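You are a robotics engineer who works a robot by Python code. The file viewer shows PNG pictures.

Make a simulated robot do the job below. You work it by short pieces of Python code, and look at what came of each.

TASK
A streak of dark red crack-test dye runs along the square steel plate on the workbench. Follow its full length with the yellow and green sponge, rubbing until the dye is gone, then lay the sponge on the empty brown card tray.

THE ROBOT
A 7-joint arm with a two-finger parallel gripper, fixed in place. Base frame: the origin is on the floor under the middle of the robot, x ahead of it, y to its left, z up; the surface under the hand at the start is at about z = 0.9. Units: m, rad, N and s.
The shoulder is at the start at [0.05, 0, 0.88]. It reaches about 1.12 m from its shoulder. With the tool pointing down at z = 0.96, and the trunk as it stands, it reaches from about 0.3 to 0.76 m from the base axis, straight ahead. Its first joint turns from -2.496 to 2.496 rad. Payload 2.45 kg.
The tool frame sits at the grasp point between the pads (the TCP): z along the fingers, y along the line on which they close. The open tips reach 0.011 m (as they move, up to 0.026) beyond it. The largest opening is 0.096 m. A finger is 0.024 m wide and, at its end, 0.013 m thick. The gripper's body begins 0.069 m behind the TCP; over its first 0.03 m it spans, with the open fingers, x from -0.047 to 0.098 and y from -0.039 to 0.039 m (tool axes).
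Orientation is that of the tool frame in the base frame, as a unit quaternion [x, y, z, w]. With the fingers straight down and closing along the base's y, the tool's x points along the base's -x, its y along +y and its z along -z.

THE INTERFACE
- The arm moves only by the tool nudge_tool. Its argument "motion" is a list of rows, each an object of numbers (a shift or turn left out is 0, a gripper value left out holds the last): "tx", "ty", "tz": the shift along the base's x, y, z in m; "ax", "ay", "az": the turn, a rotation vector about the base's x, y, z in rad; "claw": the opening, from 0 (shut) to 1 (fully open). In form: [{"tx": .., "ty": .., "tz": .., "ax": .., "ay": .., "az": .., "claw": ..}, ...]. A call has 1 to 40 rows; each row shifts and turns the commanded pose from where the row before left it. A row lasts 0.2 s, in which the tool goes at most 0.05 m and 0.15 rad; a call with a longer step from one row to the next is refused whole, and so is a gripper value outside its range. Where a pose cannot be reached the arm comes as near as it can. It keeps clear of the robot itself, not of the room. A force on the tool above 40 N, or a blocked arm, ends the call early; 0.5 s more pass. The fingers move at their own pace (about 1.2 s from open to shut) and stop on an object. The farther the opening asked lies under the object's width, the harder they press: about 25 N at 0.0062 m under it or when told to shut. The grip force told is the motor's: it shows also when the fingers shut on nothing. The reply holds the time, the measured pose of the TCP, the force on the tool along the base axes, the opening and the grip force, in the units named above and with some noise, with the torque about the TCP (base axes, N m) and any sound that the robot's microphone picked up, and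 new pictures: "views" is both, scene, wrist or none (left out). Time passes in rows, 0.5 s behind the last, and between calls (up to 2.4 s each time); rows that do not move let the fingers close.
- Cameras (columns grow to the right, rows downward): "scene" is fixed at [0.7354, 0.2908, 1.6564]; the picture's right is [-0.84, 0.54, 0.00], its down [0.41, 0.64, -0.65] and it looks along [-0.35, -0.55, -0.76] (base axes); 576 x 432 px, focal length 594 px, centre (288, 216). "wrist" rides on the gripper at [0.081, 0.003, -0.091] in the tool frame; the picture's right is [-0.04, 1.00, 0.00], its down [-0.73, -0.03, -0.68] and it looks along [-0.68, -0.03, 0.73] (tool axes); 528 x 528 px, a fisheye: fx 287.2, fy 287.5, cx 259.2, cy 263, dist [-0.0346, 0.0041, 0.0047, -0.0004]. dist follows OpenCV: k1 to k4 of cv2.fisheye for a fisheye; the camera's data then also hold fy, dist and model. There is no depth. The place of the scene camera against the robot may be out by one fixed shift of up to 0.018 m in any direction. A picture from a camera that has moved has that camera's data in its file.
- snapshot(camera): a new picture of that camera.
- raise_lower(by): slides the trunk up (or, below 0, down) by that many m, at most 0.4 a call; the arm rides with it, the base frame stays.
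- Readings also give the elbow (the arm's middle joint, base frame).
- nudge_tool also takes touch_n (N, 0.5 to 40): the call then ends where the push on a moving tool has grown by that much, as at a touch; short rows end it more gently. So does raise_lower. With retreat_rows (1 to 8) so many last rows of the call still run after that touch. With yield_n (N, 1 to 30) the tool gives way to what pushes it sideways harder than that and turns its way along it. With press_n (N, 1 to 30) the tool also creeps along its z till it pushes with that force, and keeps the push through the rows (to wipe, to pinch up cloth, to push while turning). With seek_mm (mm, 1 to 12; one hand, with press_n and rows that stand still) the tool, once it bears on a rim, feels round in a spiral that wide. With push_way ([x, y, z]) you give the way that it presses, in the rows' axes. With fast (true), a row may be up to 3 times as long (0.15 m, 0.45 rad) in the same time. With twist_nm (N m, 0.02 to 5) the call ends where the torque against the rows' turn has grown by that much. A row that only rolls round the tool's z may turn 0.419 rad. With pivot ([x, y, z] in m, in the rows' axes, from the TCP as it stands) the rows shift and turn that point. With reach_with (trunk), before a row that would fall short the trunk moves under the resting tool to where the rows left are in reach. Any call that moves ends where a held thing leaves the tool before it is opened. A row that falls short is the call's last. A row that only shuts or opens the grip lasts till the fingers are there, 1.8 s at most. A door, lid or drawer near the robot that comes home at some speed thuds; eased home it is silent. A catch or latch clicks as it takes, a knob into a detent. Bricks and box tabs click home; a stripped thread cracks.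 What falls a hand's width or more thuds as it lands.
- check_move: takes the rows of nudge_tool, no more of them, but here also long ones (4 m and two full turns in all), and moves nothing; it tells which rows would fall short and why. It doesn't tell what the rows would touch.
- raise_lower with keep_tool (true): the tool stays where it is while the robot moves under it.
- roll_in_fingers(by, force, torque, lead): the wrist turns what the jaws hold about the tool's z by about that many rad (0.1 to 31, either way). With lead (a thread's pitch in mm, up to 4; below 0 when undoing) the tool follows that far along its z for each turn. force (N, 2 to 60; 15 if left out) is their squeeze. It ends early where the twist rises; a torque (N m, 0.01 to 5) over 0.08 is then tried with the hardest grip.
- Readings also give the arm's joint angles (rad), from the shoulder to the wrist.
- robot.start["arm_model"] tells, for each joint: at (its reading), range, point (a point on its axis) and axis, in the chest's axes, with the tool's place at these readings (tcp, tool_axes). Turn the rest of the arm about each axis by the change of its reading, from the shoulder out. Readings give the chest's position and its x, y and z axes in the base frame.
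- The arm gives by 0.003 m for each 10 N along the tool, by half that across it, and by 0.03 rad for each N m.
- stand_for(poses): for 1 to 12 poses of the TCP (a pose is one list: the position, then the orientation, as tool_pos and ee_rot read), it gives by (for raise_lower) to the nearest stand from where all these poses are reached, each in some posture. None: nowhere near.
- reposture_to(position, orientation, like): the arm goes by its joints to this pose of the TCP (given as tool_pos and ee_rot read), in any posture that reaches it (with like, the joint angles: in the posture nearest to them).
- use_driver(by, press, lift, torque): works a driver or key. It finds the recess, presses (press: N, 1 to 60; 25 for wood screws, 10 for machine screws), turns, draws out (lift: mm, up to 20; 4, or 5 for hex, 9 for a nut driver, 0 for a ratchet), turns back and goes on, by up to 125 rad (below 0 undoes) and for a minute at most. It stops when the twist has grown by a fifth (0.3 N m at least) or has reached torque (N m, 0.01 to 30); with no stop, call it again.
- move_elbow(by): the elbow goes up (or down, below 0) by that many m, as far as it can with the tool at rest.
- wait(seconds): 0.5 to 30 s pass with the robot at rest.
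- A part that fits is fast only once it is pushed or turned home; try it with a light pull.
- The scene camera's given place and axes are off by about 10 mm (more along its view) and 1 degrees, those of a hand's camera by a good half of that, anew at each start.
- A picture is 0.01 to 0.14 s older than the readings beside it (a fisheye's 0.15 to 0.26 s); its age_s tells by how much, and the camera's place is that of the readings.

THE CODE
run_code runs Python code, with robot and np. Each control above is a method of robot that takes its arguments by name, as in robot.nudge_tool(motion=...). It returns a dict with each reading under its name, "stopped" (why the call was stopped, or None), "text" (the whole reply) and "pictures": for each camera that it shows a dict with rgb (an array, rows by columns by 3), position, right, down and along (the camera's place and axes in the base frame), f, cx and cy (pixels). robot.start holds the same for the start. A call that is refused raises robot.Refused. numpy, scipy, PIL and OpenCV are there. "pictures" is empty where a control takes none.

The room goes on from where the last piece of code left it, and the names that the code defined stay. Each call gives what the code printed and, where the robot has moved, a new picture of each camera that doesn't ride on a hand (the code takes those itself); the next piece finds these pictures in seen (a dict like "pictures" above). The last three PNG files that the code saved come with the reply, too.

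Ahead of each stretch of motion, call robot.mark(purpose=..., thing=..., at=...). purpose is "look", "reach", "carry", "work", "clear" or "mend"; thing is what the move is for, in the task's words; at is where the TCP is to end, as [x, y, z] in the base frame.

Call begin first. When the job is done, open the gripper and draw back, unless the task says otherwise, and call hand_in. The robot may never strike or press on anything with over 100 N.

Request:
begin()

```text
The code runs in /workdir/runs/start0.
t: 0.0
tool_pos: [0.4321, -0.4223, 1.1328]
ee_rot: [0.0, 1.0, 0.0, 0.0]
contact_force: [-0.2, -0.2, 0.0]
ft_torque: [0.03, 0.01, -0.01]
grip_width: 0.096
grip_force: 0.0
joint angles: [0.627, 0.211, 0.119, 0.152, -0.201, 0.628, -0.831]
elbow: [0.2752, -0.2508, 1.382]
trunk travel left (down, up): [-0.54, 0.1]
chest position: [-0.0009, -0.0002, 0.9631]
chest axes: [[1.0, 0.0004, 0.0], [-0.0004, 1.0, 0.0001], [0.0, -0.0001, 1.0]]
at 0 s; pictures: scene
```

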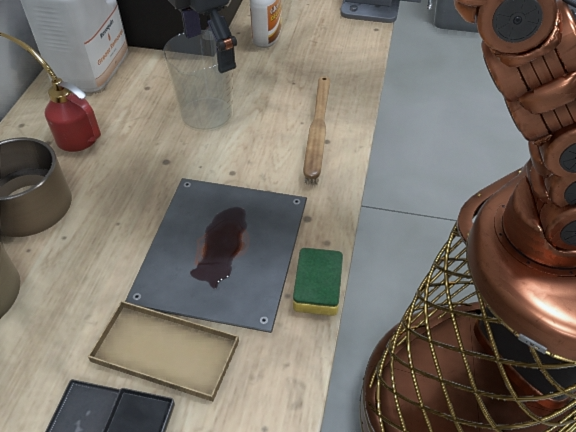

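```python
import cv2
from PIL import Image
print({k:(v if k not in('pictures',) else list(v)) for k,v in robot.start.items()})
s=robot.snapshot(camera='scene'); w=robot.snapshot(camera='wrist')
print(s['text']); 
S=s['pictures']['scene']; W=w['pictures']['wrist']
print({k:v for k,v in S.items() if k!='rgb'});print({k:v for k,v in W.items() if k!='rgb'})
Image.fromarray(S['rgb']).resize((1440,1080),Image.LANCZOS).save('s.png')
Image.fromarray(W['rgb']).resize((1056,1056),Image.LANCZOS).save('w.png')
```

```text
{'stopped': None, 'text': 't: 0.0\ntool_pos: [0.4321, -0.4223, 1.1328]\nee_rot: [0.0, 1.0, 0.0, 0.0]\ncontact_force: [-0.2, -0.2, 0.0]\nft_torque: [0.03, 0.01, -0.01]\ngrip_width: 0.096\ngrip_force: 0.0\njoint angles: [0.627, 0.211, 0.119, 0.152, -0.201, 0.628, -0.831]\nelbow: [0.2752, -0.2508, 1.382]\ntrunk travel left (down, up): [-0.54, 0.1]\nchest position: [-0.0009, -0.0002, 0.9631]\nchest axes: [[1.0, 0.0004, 0.0], [-0.0004, 1.0, 0.0001], [0.0, -0.0001, 1.0]]', 't': 0.0, 'tool_pos': [0.4321, -0.4223, 1.1328], 'ee_rot': [0.0, 1.0, 0.0, 0.0], 'contact_force': [-0.2, -0.2, 0.0], 'ft_torque': [0.03, 0.01, -0.01], 'grip_width': 0.096, 'grip_force': 0.0, 'joint angles': [0.627, 0.211, 0.119, 0.152, -0.201, 0.628, -0.831], 'elbow': [0.2752, -0.2508, 1.382], 'trunk travel left (down, up)': [-0.54, 0.1], 'chest position': [-0.0009, -0.0002, 0.9631], 'chest axes': [[1.0, 0.0004, 0.0], [-0.0004, 1.0, 0.0001], [0.0, -0.0001, 1.0]], 'pictures': ['scene', 'wrist'], 'arm_model': {'at': [0.6257, 0.21084, 0.11833, 0.15097, -0.20001, 0.62849, -0.83078], 'range': [[-2.46091, 2.46091], [-0.41888, 0.64577], [-0.62832, 0.62832], [-0.29671, 0.64577], [-2.86234, 2.86234], [-0.68068, 0.68068], [-3.00197, 3.00197]], 'point': [[0.05, 0.0001, -0.0849], [0.0849, -0.0252, 0.1318], [0.1467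, -0.08, 0.2438], [0.2751, -0.2502, 0.4173], [0.3198, -0.2991, 0.4389], [0.4319, -0.4216, 0.3801], [0.4319, -0.4216, 0.3201]], 'axis': [[0.0, -0.0001, -1.0], [1.7571, 2.4316, -0.0002], [1.3073, -0.9448, -1.1826], [2.727, 2.8269, 0.7562], [0.6417, -0.7018, 0.3093], [2.2138, 2.0246, 0.0005], [0.0001, 0.0001, -1.0]], 'slides': [False, False, False, False, False, False, False], 'tcp': [0.4319, -0.4216, 0.1685], 'tool_axes': [[-1.0, -0.0007, -0.0001], [-0.0007, 1.0, 0.0001], [0.0001, 0.0001, -1.0]]}}
taken
{'position': array([0.7354, 0.2908, 1.6564]), 'right': array([-0.8399,  0.5428,  0.    ]), 'down': array([ 0.4128,  0.6388, -0.6493]), 'along': array([-0.3524, -0.5453, -0.7605]), 'f': 593.5, 'cx': 288.0, 'cy': 216.0, 'age_s': 0.046}
{'position': array([ 0.3493, -0.4183,  1.2235]), 'right': array([3.890e-02, 9.992e-01, 5.000e-04]), 'down': array([ 0.7334, -0.0289,  0.6792]), 'along': array([ 0.6787, -0.0261, -0.734 ]), 'f': 287.2, 'cx': 259.2, 'cy': 263.0, 'fy': 287.5, 'dist': array([-0.0346,  0.0041,  0.0047, -0.0004]), 'model': 'fisheye', 'age_s': 0.186}
at 0 s; pictures: s.png, w.png
```

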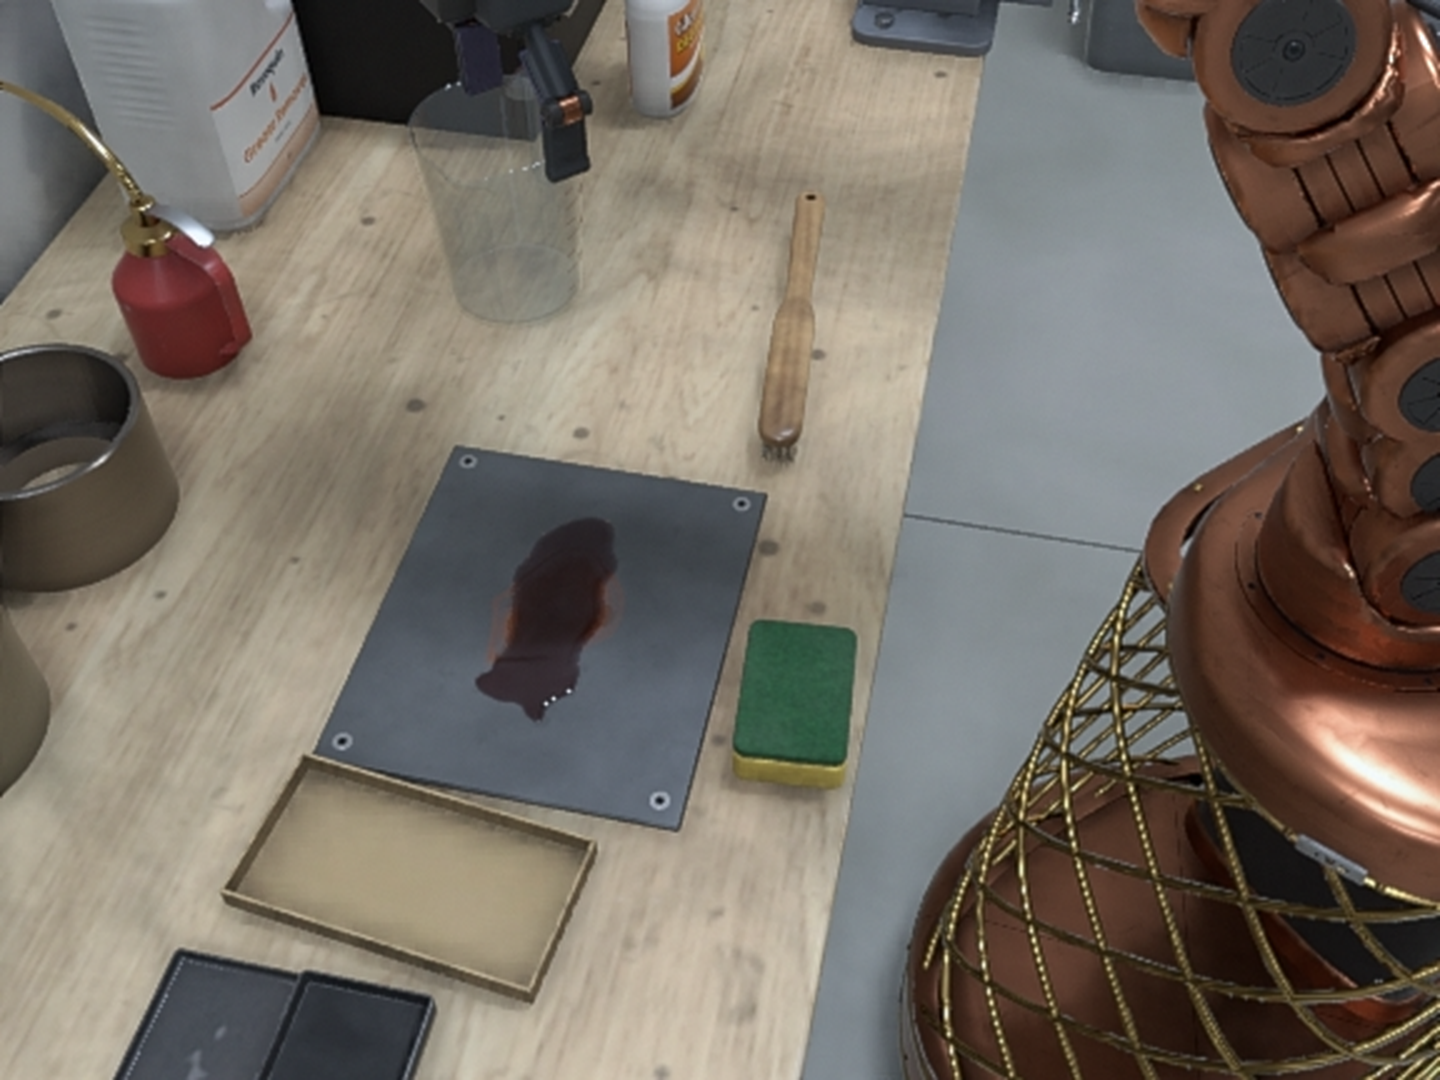

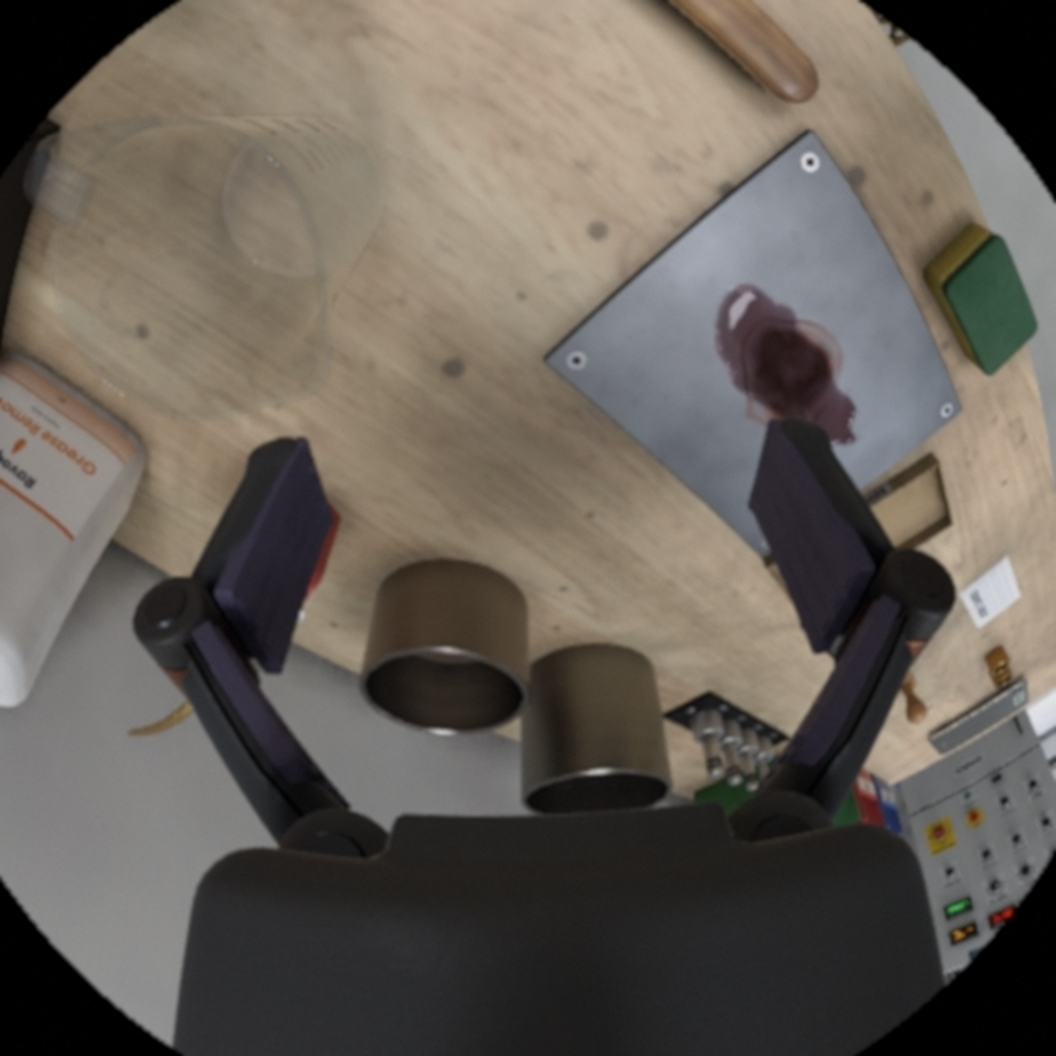

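```python
from scipy.spatial.transform import Rotation as Rot
def ray(C,u,v):
    if C.get('model')=='fisheye':
        K=np.array([[C['f'],0,C['cx']],[0,C['fy'],C['cy']],[0,0,1]])
        x,y=cv2.fisheye.undistortPoints(np.array([[[u,v]]],float),K,np.array(C['dist'],float))[0,0]
    else: x,y=(u-C['cx'])/C['f'],(v-C['cy'])/C['f']
    d=x*C['right']+y*C['down']+C['along']; return d/np.linalg.norm(d)
def proj(C,P):
    P=np.atleast_2d(P)-C['position']
    x,y,z=P@C['right'],P@C['down'],P@C['along']
    if C.get('model')=='fisheye':
        r=np.hypot(x,y)+1e-12; t=np.arctan2(r,z);k=C['dist']
        td=t*(1+k[0]*t**2+k[1]*t**4+k[2]*t**6+k[3]*t**8)
        return np.c_[C['f']*td*x/r+C['cx'],C['fy']*td*y/r+C['cy']]
    return np.c_[C['f']*x/z+C['cx'],C['f']*y/z+C['cy']]
def onz(C,u,v,z):
    d=ray(C,u,v); return C['position']+d*(z-C['position'][2])/d[2]
def tri(*obs):
    A=np.zeros((3,3));b=np.zeros(3)
    for C,u,v in obs:
        d=ray(C,u,v);M=np.eye(3)-np.outer(d,d);A+=M;b+=M@C['position']
    p=np.linalg.solve(A,b)
    return p,[round(float(np.linalg.norm(np.cross(p-C['position'],ray(C,u,v)))),4) for C,u,v in obs]
np.set_printoptions(precision=4,suppress=True)
pairs={'screwA':((468,461),(576,360)),'screwB':((741,504),(810,162)),'screwC':((659,800),(947,410)),'knot1':((416,405),(452,368)),'knot2':((581,433),(598,230)),
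'sp1':((752,620),(940,288)),'sp2':((859,628),(997,232)),'sp3':((848,767),(1040,328)),'sp4':((732,756),(989,377))}
for k,(a,b) in pairs.items():
    a=(np.array(a)+.5)/2.5-.5;b=(np.array(b)+.5)/2-.5
    print(k,tri((S,*a),(W,*b)),onz(S,*a,.9),onz(W,*b,.9))
def ortho(C,z,x0,x1,y0,y1,res=0.0005,grid=True):
    # up = +x, left = +y
    xs=np.arange(x1,x0,-res);ys=np.arange(y1,y0,-res)
    X,Y=np.meshgrid(xs,ys,indexing='ij')
    uv=proj(C,np.c_[X.ravel(),Y.ravel(),np.full(X.size,z)]).reshape(*X.shape,2).astype(np.float32)
    im=cv2.remap(C['rgb'],uv[...,0],uv[...,1],cv2.INTER_CUBIC)
    if grid:
        for x in np.arange(np.ceil(x0*20)/20,x1,.05):
            r=int((x1-x)/res);cv2.line(im,(0,r),(im.shape[1],r),(0,255,255),1);cv2.putText(im,'x%.2f'%x,(2,r-2),0,.45,(255,255,255),1)
        for y in np.arange(np.ceil(y0*20)/20,y1,.05):
            c=int((y1-y)/res);cv2.line(im,(c,0),(c,im.shape[0]),(0,255,255),1);cv2.putText(im,'y%.2f'%y,(c+2,12),0,.45,(255,255,255),1)
    return im
Image.fromarray(ortho(S,.9,.25,.8,-.4,.15)).save('o.png')
```

```text
screwA (array([ 0.4999, -0.391 ,  0.9196]), [0.0007, 0.0007]) [ 0.4941 -0.4098  0.9   ] [ 0.5089 -0.3888  0.9   ]
screwB (array([ 0.3663, -0.2592,  0.9178]), [0.0021, 0.0021]) [ 0.3553 -0.2718  0.9   ] [ 0.3692 -0.251   0.9   ]
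screwC (array([ 0.5269, -0.0966,  0.9142]), [0.0002, 0.0002]) [ 0.5231 -0.1041  0.9   ] [ 0.5349 -0.0818  0.9   ]
knot1 (array([ 0.5047, -0.4649,  0.9148]), [0.0008, 0.0008]) [ 0.5006 -0.4809  0.9   ] [ 0.5114 -0.4665  0.9   ]
knot2 (array([ 0.4204, -0.3783,  0.9144]), [0.0006, 0.0006]) [ 0.4138 -0.3908  0.9   ] [ 0.4243 -0.3767  0.9   ]
sp1 (array([ 0.4231, -0.1617,  0.9376]), [0.0024, 0.0024]) [ 0.4043 -0.1846  0.9   ] [ 0.4351 -0.1294  0.9   ]
sp2 (array([ 0.374 , -0.1212,  0.938 ]), [0.0039, 0.0039]) [ 0.3505 -0.1422  0.9   ] [ 0.3811 -0.0844  0.9   ]
sp3 (array([ 0.4341, -0.0457,  0.9366]), [0.0014, 0.0014]) [ 0.4173 -0.0624  0.9   ] [0.4462 0.0008 0.9   ]
sp4 (array([ 0.4831, -0.087 ,  0.9362]), [0.0004, 0.0004]) [ 0.4709 -0.1061  0.9   ] [ 0.4995 -0.045   0.9   ]
at 0 s; pictures: o.png
```

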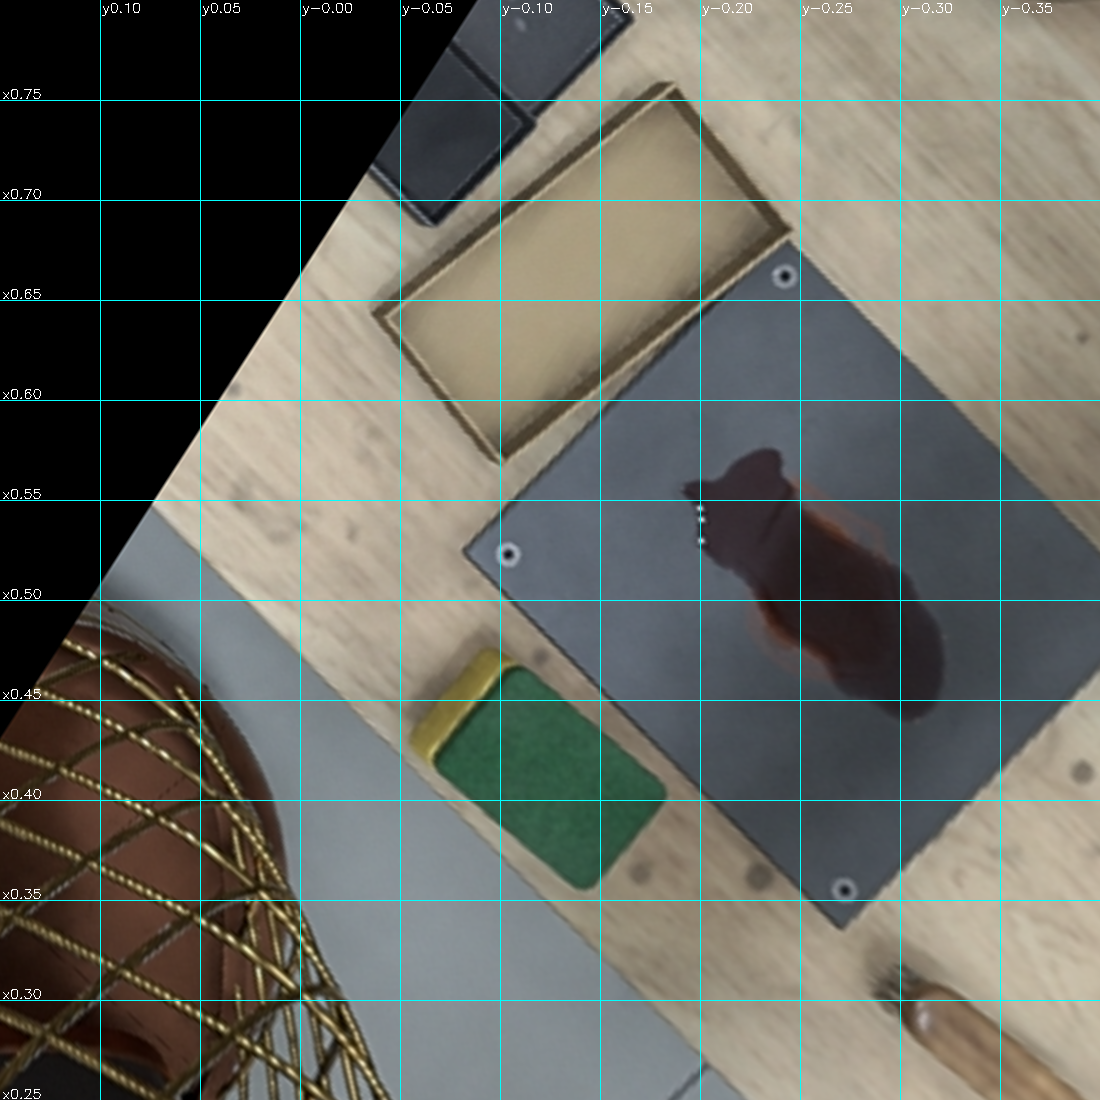

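```python
R0=Rot.from_quat([0,1,0,0])
def quat(yaw): return list((Rot.from_euler('z',yaw,degrees=True)*R0).as_quat())
poses=[[.428,-.104,1.02]+quat(51),[.428,-.104,.93]+quat(51),[.44,-.33,.93]+quat(-44),[.59,-.17,.93]+quat(-44),[.665,-.13,.93]+quat(-52),[.665,-.13,1.05]+quat(-52)]
print(robot.stand_for(poses=poses)['text'])
d=np.radians
rows=[dict(tx=-.004,ty=.318,tz=-.11,az=d(51)),dict(tz=-.09),dict(tz=.05),dict(tx=.012,ty=-.226,az=d(-95)),dict(tz=-.05),dict(tx=.15,ty=.16),dict(tz=.05),dict(tx=.075,ty=.04,az=d(-8)),dict(tz=-.05),dict(tz=.12)]
print(robot.check_move(motion=rows)['text'])
def avg(cam,n=6):
    ps=[robot.snapshot(camera=cam)['pictures'][cam] for _ in range(n)]
    C=dict(ps[-1]);C['rgb']=np.mean([p['rgb'] for p in ps],0).round().astype(np.uint8);return C
S0=avg('scene');W0=avg('wrist')
Image.fromarray(S0['rgb'][160:400,80:360]).resize((1260,1080),Image.BICUBIC).save('s.png')
```

```text
by: 0.0
every row is in reach
at 0 s; pictures: scene, s.png
```

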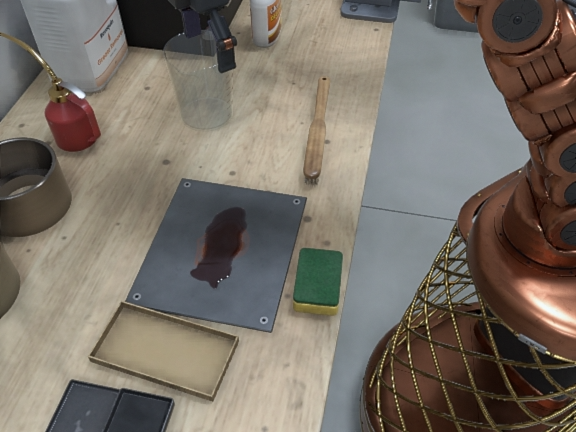

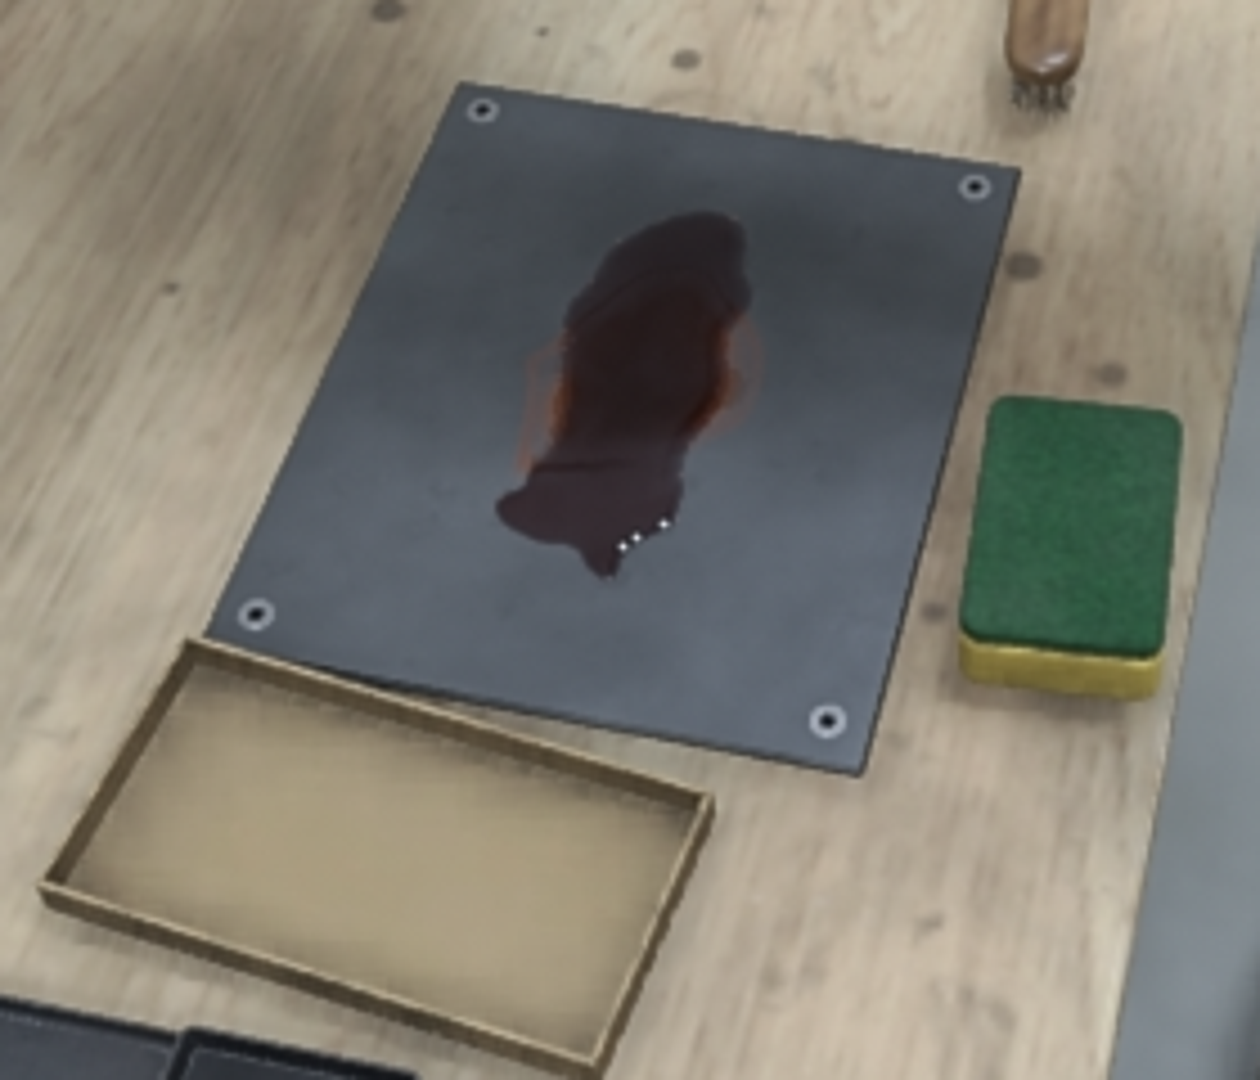

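```python
cmd=np.array([.4321,-.4223,1.1328,0.0])
def smooth_rows(pts,step=.035,astep=7.,ease=True):
    # pts: list of [x,y,z,yaw]; dense polyline -> rows
    P=np.array(pts,float);D=np.diff(P,axis=0)
    c=np.maximum(np.linalg.norm(D[:,:3],axis=1)/step,np.abs(D[:,3])/astep);s=np.r_[0,np.cumsum(c)]
    n=int(np.ceil(s[-1]))
    wts=np.ones(n)
    if ease: wts=np.r_[.35,.7,np.ones(max(n-2,0)),.7,.3]
    t=np.r_[0,np.cumsum(wts)]/wts.sum()*s[-1]
    Q=np.c_[[np.interp(t,s,P[:,i]) for i in range(4)]].T
    return [dict(tx=float(a),ty=float(b),tz=float(c_),az=float(np.radians(e))) for a,b,c_,e in np.diff(Q,axis=0)]
def bez(*P,n=60):
    from math import comb
    P=np.array(P,float);k=len(P)-1;t=np.linspace(0,1,n)[:,None]
    return sum(comb(k,i)*t**i*(1-t)**(k-i)*P[i] for i in range(k+1))
def yawof(r):
    return (Rot.from_quat(r['ee_rot'])*R0.inv()).as_euler('xyz',degrees=True)
tgt=np.array([.428,-.104,1.01,51.])
robot.mark(purpose='reach',thing='yellow and green sponge',at=list(tgt[:3]))
rows=smooth_rows(bez(cmd,[.43,-.16,1.13,45],tgt))
r=robot.nudge_tool(motion=rows);cmd=tgt
print(len(rows),r['text'],yawof(r))
W1=avg('wrist');S1=avg('scene');r1=r
Image.fromarray(W1['rgb']).resize((1056,1056),Image.LANCZOS).save('w.png')
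```

```text
13 t: 3.0
tool_pos: [0.428, -0.1034, 1.0096]
ee_rot: [-0.432, 0.902, 0.002, 0.0]
contact_force: [0.1, 0.0, 0.6]
ft_torque: [-0.02, -0.01, -0.01]
grip_width: 0.096
grip_force: 0.1
joint angles: [0.229, 0.04, 0.054, 0.483, -0.12, 0.365, -1.079]
elbow: [0.2449, -0.0699, 1.3991]
joints allow a turn about the tool's z of: [4.712, -2.443]
trunk travel left (down, up): [-0.54, 0.1]
chest position: [-0.0009, -0.0, 0.9631]
chest axes: [[1.0, 0.0, 0.0], [0.0, 1.0, -0.0001], [0.0, 0.0001, 1.0]] [ 0.2067 -0.099  51.1827]
at 3 s; pictures: scene, w.png
```

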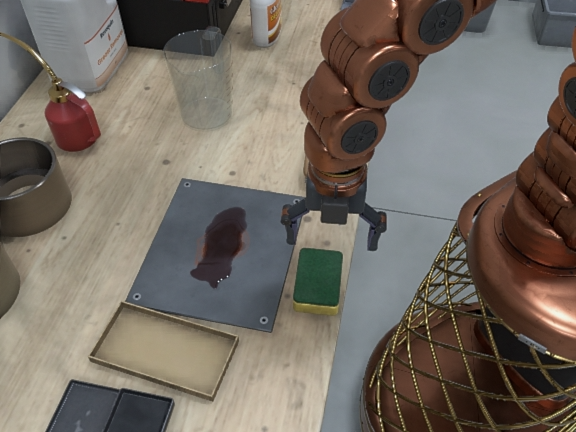

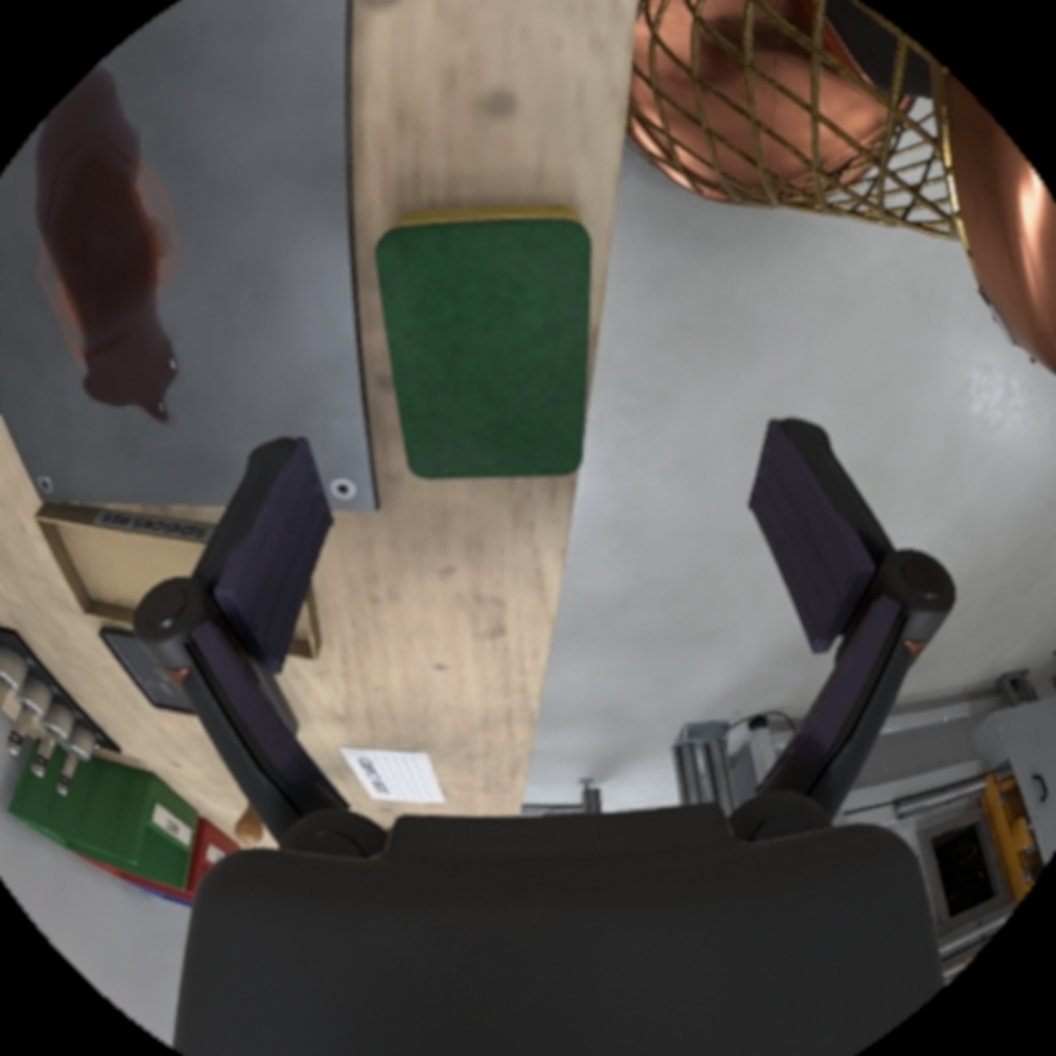

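```python
def crop(C,u0,v0,u1,v1,k): return np.array(Image.fromarray(C['rgb'][v0:v1,u0:u1]).resize(((u1-u0)*k,(v1-v0)*k),Image.BICUBIC))
a=crop(S1,270,180,400,325,8)
R1=Rot.from_quat(r1['ee_rot']).as_matrix();p1=np.array(r1['tool_pos'])
for sy in(-1,1):
  for sx in(-1,1):
    for yy in(.048,.061):
        uv=proj(S1,p1+R1@np.array([sx*.012,sy*yy,.011]))[0]
        cv2.circle(a,(int((uv[0]-270+.5)*8),int((uv[1]-180+.5)*8)),3,(255,0,0),-1)
Image.fromarray(a).save('a.png')
Image.fromarray(crop(W0,390,55,528,235,6)).save('b.png')
Image.fromarray(np.hstack([ortho(W1,.935,.35,.51,-.19,-.02,.0003),ortho(S0,.935,.35,.51,-.19,-.02,.0003),ortho(W0,.935,.35,.51,-.19,-.02,.0003)])).save('c.png')
```

```text
at 3 s; pictures: a.png, b.png, c.png
```

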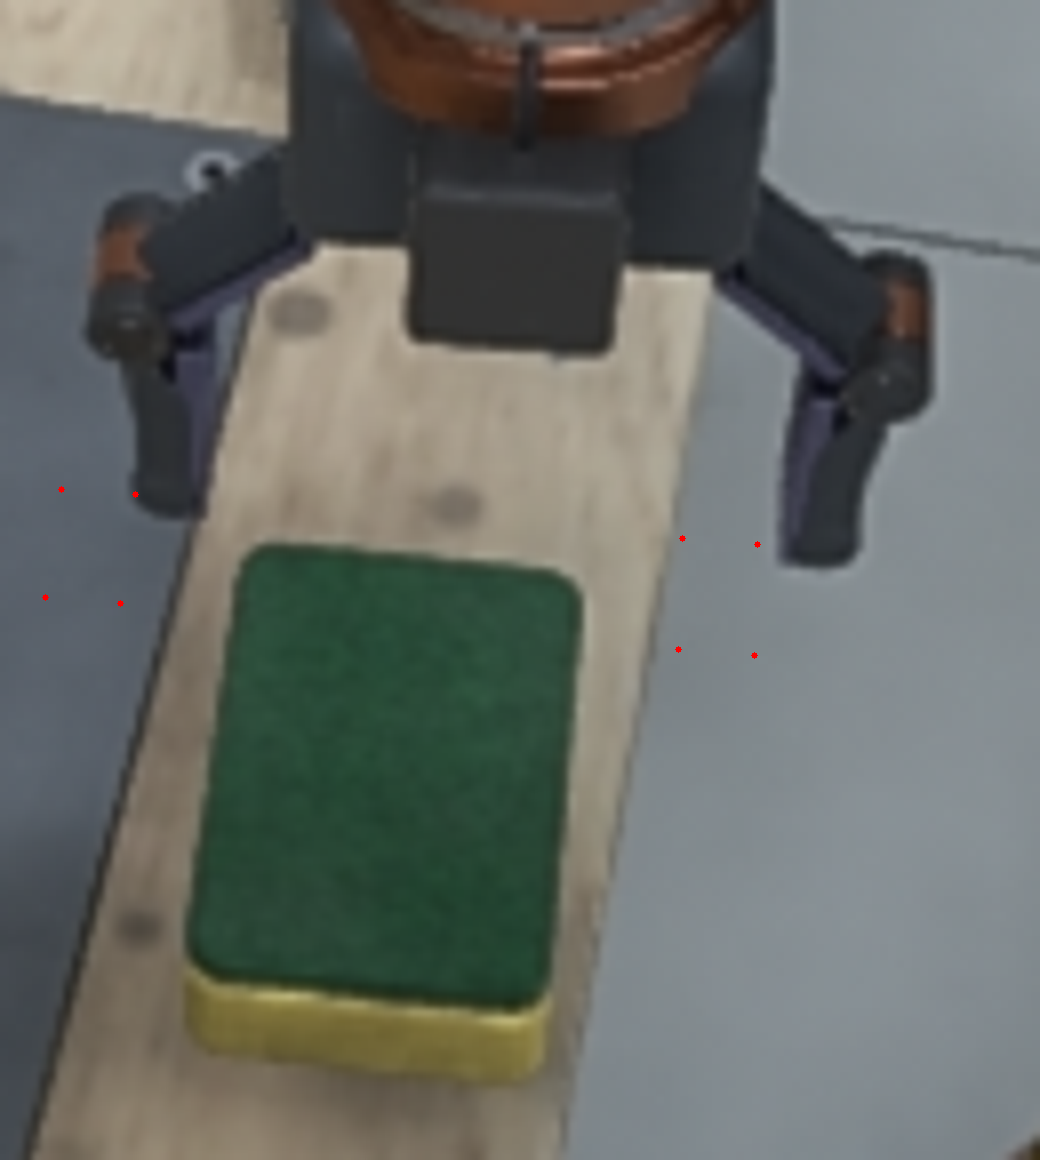

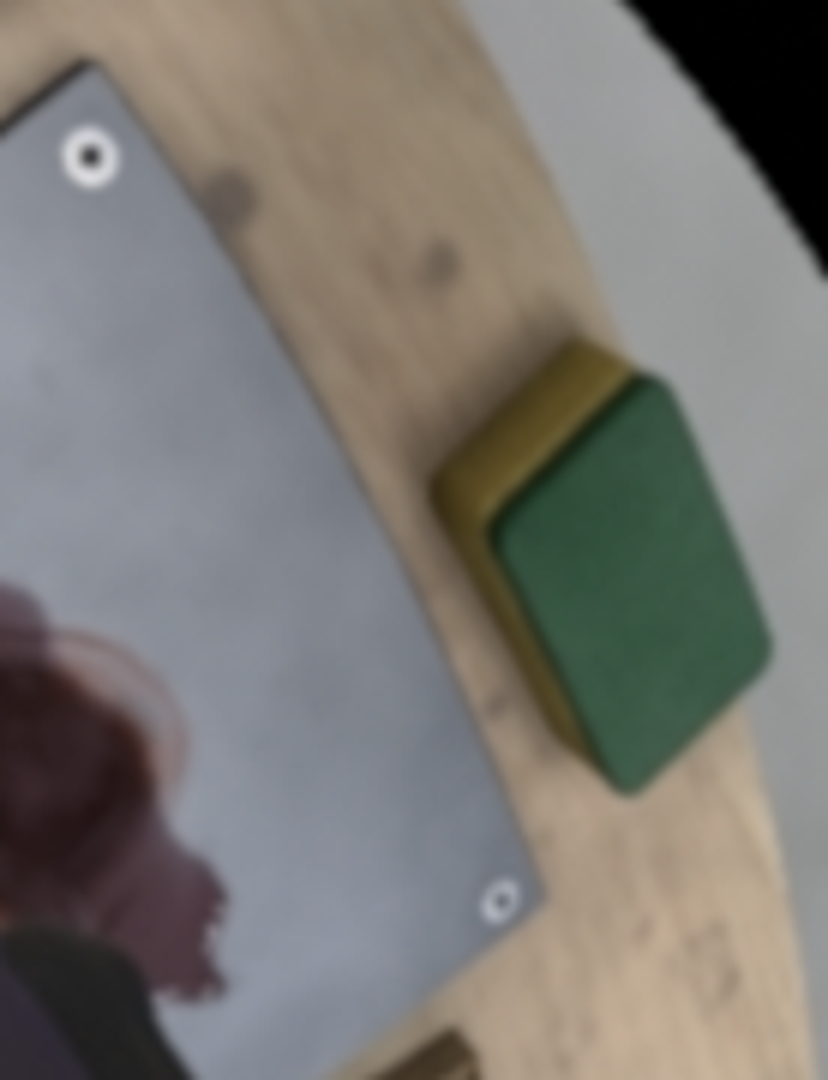

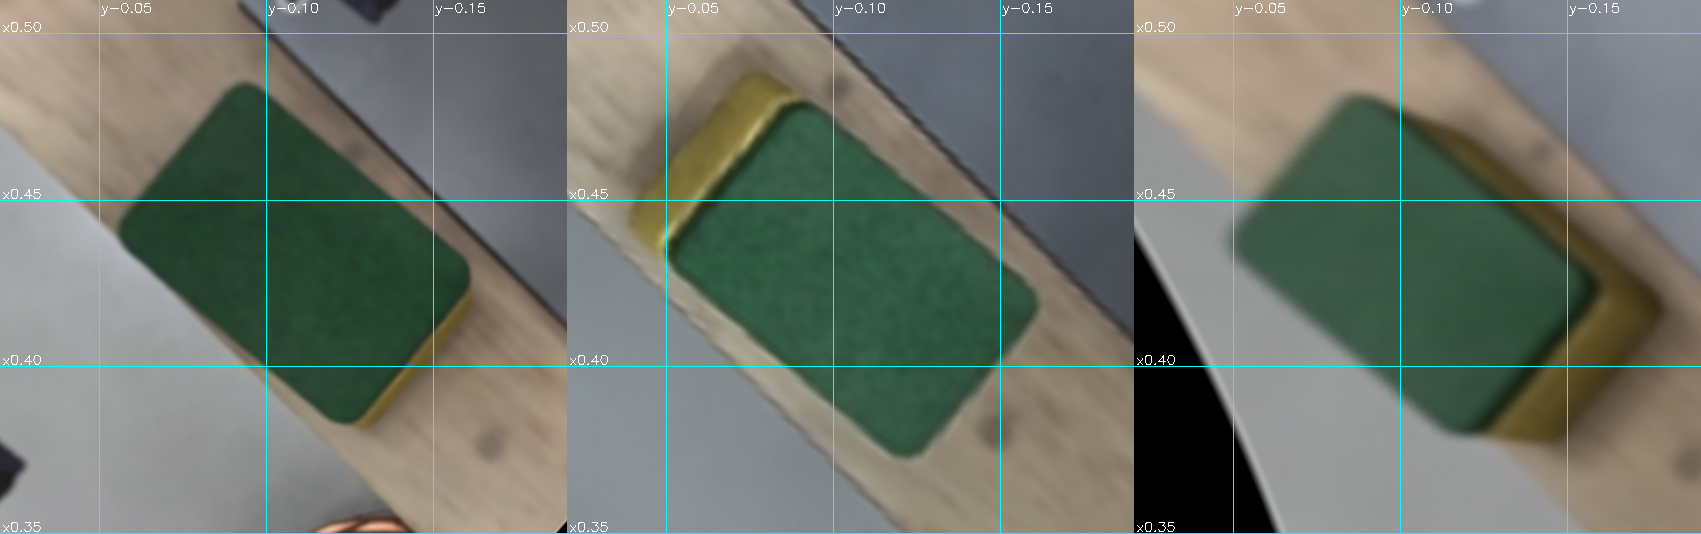

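```python
from scipy.optimize import least_squares
def cv(p,u0,v0,k): return (np.array(p)+.5)/k-.5+[u0,v0]
obs=[]
for n,p in dict(sA=(482,110),sB=(974,187),sC=(827,720),sD=(256,614),k1=(387,9),k2=(685,60),k3=(1023,266),k4=(1112,374),k5=(934,611),k6=(170,288),k7=(543,32)).items(): obs.append(('S',n,cv(p,80,160,4.5),.5))
for n,p in dict(sA=(576,360),k1=(452,368),k2=(598,230),k7=(521,296),k6=(590,514)).items(): obs.append(('W0',n,cv(p,0,0,2),.5))
for n,p in dict(sB=(90,156),sC=(501,901),k3=(228,201),k4=(439,263),k5=(498,706)).items(): obs.append(('W0',n,cv(p,390,55,6),.5))
for n,p in dict(sC=(343,489),sD=(45,484),k4=(497,103),k5=(386,382)).items(): obs.append(('W1',n,cv(p,0,0,2),.6))
cams={'S':S0,'W0':W0,'W1':W1}
tools={'W0':(np.array(robot.start['tool_pos']),R0.as_matrix()),'W1':(p1,R1)}
for c,ps in {'W1':[(246,83),(470,277),(345,423),(119,232)],'S':[(236,103),(471,303),(338,457),(105,253)],'W0':[(223,94),(456,285),(328,433),(94,243)]}.items():
    for i,(u,v) in enumerate(ps): obs.append((c,'g%d'%i,proj(cams[c],[.51-v*.0003,-.02-u*.0003,.935])[0],1.))
fixed=[('S',p1+R1@[-.012,-.048,.011],cv((205,517),270,180,8),1),('S',p1+R1@[-.012,.048,.011],cv((781,563),270,180,8),1)]
for q,p in [((.012,-.048,.011),(303,438)),((.012,.048,.011),(772,421)),((-.012,-.048,.011),(333,519)),((-.012,.048,.011),(750,503))]: fixed.append(('W1',p1+R1@q,cv(p,0,0,2),2.5))
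names=sorted({o[1] for o in obs})
def adj(C,dp,dr,Rt=np.eye(3)):
    D=dict(C);M=Rot.from_rotvec(Rt@dr).as_matrix();D['position']=C['position']+Rt@dp
    for k in('right','down','along'):D[k]=M@C[k]
    return D
def unpack(x):
    cs={c:(adj(C,x[:3],x[3:6]) if c=='S' else adj(C,x[6:9],x[9:12],tools[c][1])) for c,C in cams.items()}
    zs=dict(k=x[12],s=x[13],g=x[14])
    return cs,{n:np.r_[x[15+2*i:17+2*i],zs[n[0]]] for i,n in enumerate(names)}
def res(x):
    cs,P=unpack(x)
    return np.concatenate([(proj(cs[c],P[n])[0]-uv)/s for c,n,uv,s in obs]+[(proj(cs[c],p)[0]-uv)/s for c,p,uv,s in fixed]+[x[:3]/.012,x[3:6]/.015,x[6:9]/.004,x[9:12]/.008])
x0=np.r_[np.zeros(12),.9,.903,.93,np.concatenate([onz(S0,*[o[2] for o in obs if o[0]=='S' and o[1]==n][0],.91)[:2] for n in names])]
sol=least_squares(res,x0,x_scale=.01,loss='soft_l1');X=sol.x
sd=np.sqrt(np.diag(np.linalg.inv(sol.jac.T@sol.jac)))
print(X[:15],sd[:15]);cs,P=unpack(X)
for n in names:print(n,P[n])
print(res(X).round(1))
G=np.array([P['g%d'%i] for i in range(4)]);print(G.mean(0))
Image.fromarray(np.hstack([ortho(cs[c],X[14],.35,.51,-.19,-.02,.0003) for c in('W1','S','W0')])).save('c.png')
Image.fromarray(ortho(cs['S'],X[13],.3,.8,-.45,.0)).save('o.png')
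```

```text
[ 0.0148 -0.0012 -0.0197 -0.0062 -0.0036 -0.0052 -0.0075 -0.005   0.0052
 -0.     -0.0031  0.0167  0.8962  0.9029  0.9259] [0.0047 0.0031 0.0072 0.0062 0.0051 0.004  0.0011 0.001  0.0011 0.0022
 0.0055 0.0038 0.0015 0.0014 0.0014]
g0 [ 0.4979 -0.0906  0.9259]
g1 [ 0.4374 -0.1589  0.9259]
g2 [ 0.3931 -0.1196  0.9259]
g3 [ 0.4531 -0.0509  0.9259]
k1 [ 0.5186 -0.474   0.8962]
k2 [ 0.4334 -0.3832  0.8962]
k3 [ 0.3837 -0.2238  0.8962]
k4 [ 0.3861 -0.1654  0.8962]
k5 [ 0.4919 -0.1167  0.8962]
k6 [ 0.6468 -0.3854  0.8962]
k7 [ 0.4729 -0.4282  0.8962]
sA [ 0.5142 -0.397   0.9029]
sB [ 0.3799 -0.2607  0.9029]
sC [ 0.5444 -0.0976  0.9029]
sD [ 0.6787 -0.2337  0.9029]
[ 0.1 -0.2  0.3 -0.1  0.1  0.4  0.1  0.2 -0.1 -0.1  0.6 -0.  -0.4 -0.
 -0.8  0.1 -0.1  0.5  0.3 -0.1 -0.3 -0.2  0.1  0.1  0.1 -0.1 -0.2  0.3
  0.1 -0.1 -0.   0.5 -0.1  0.2  0.3 -0.1  0.3 -0.2  0.5  0.4 -0.8  0.1
 -0.3 -0.2 -0.2 -0.1  0.2 -0.4  0.3 -0.2  0.3  0.1 -0.5  0.1 -0.2  0.1
 -0.1  0.2 -0.2 -0.1  0.7  0.1  0.   0.1  0.5 -0.1 -0.6  0.   0.4 -0.6
  0.2 -0.6 -0.5 -0.1  0.1 -0.1 -1.1 -0.8  1.2  0.1 -2.  -0.5  0.8  0.5
 -1.6  0.3  1.2 -0.1 -1.6 -0.4 -0.2 -0.3 -1.9 -1.2  1.3 -0.  -0.4  2.1]
[ 0.4454 -0.105   0.9259]
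at 3 s; pictures: c.png, o.png
```

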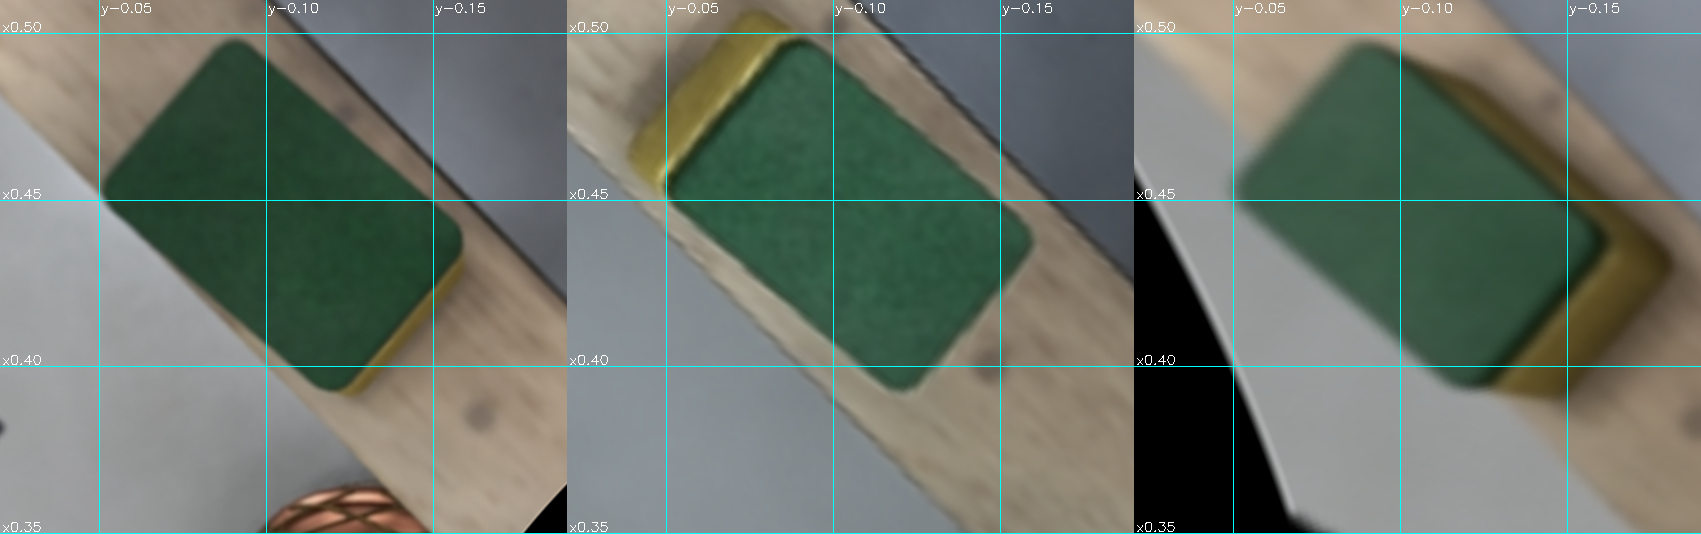

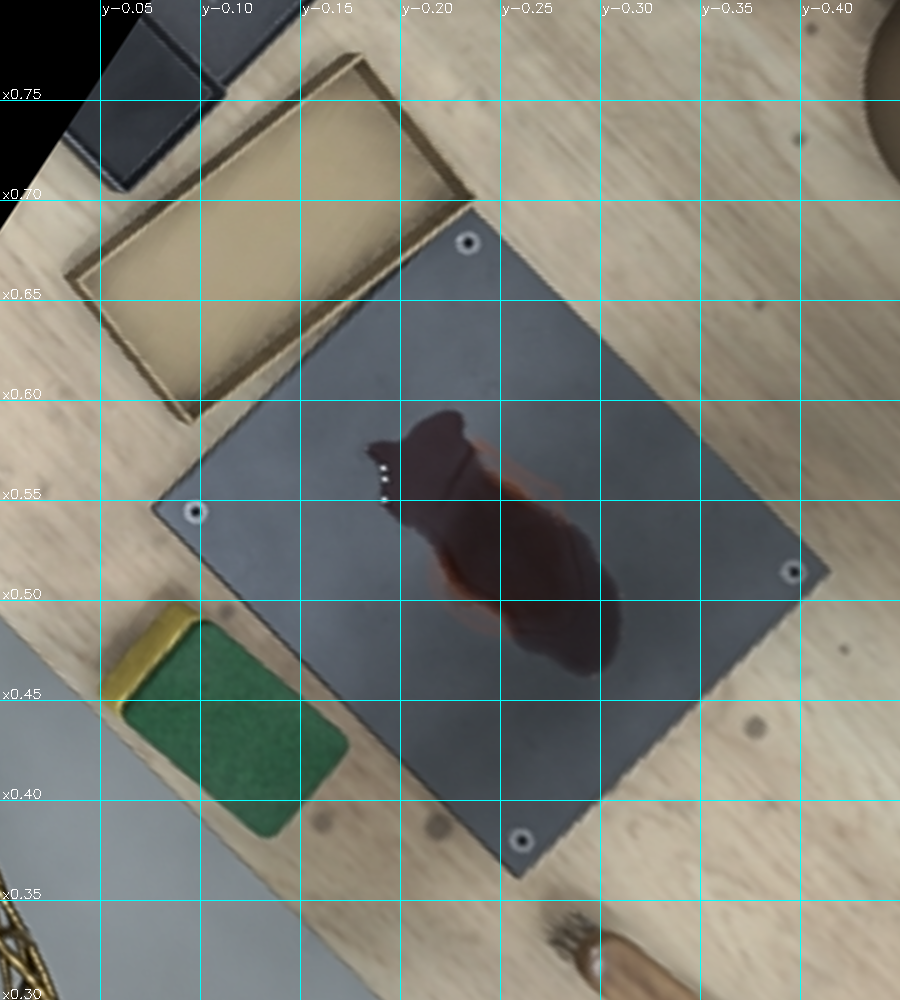

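```python
tgt=np.array([.4445,-.1055,.930,48.7])
robot.mark(purpose='reach',thing='yellow and green sponge',at=list(tgt[:3]))
rows=smooth_rows(bez(cmd,[.4445,-.1055,.98,48.7],tgt),step=.025)
r=robot.nudge_tool(motion=rows);cmd=tgt
print(len(rows),r['text'],yawof(r))
W2=avg('wrist');S2=avg('scene');r2=r
Image.fromarray(W2['rgb']).resize((1056,1056),Image.LANCZOS).save('w.png')
R2=Rot.from_quat(r2['ee_rot']).as_matrix();p2=np.array(r2['tool_pos'])
Image.fromarray(crop(S2,260,210,390,335,8)).save('a.png')
W2c=adj(W2,X[6:9],X[9:12],R2)
Image.fromarray(np.hstack([ortho(c,X[14],.35,.51,-.19,-.02,.0003) for c in(cs['W1'],W2c)])).save('c.png')
```

```text
6 t: 4.6
tool_pos: [0.4455, -0.105, 0.9283]
ee_rot: [-0.411, 0.912, 0.0, 0.0]
contact_force: [-0.6, -0.2, -0.3]
ft_torque: [0.02, 0.01, 0.03]
grip_width: 0.096
grip_force: 0.0
joint angles: [0.244, 0.089, 0.026, 0.513, -0.07, 0.276, -1.059]
elbow: [0.2943, -0.0735, 1.3569]
joints allow a turn about the tool's z of: [4.712, -2.443]
trunk travel left (down, up): [-0.54, 0.1]
chest position: [-0.0008, -0.0, 0.9626]
chest axes: [[1.0, 0.0, -0.0001], [0.0, 1.0, -0.0001], [0.0001, 0.0001, 1.0]] [ 0.      0.     48.5182]
at 5 s; pictures: scene, w.png, a.png, c.png
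```

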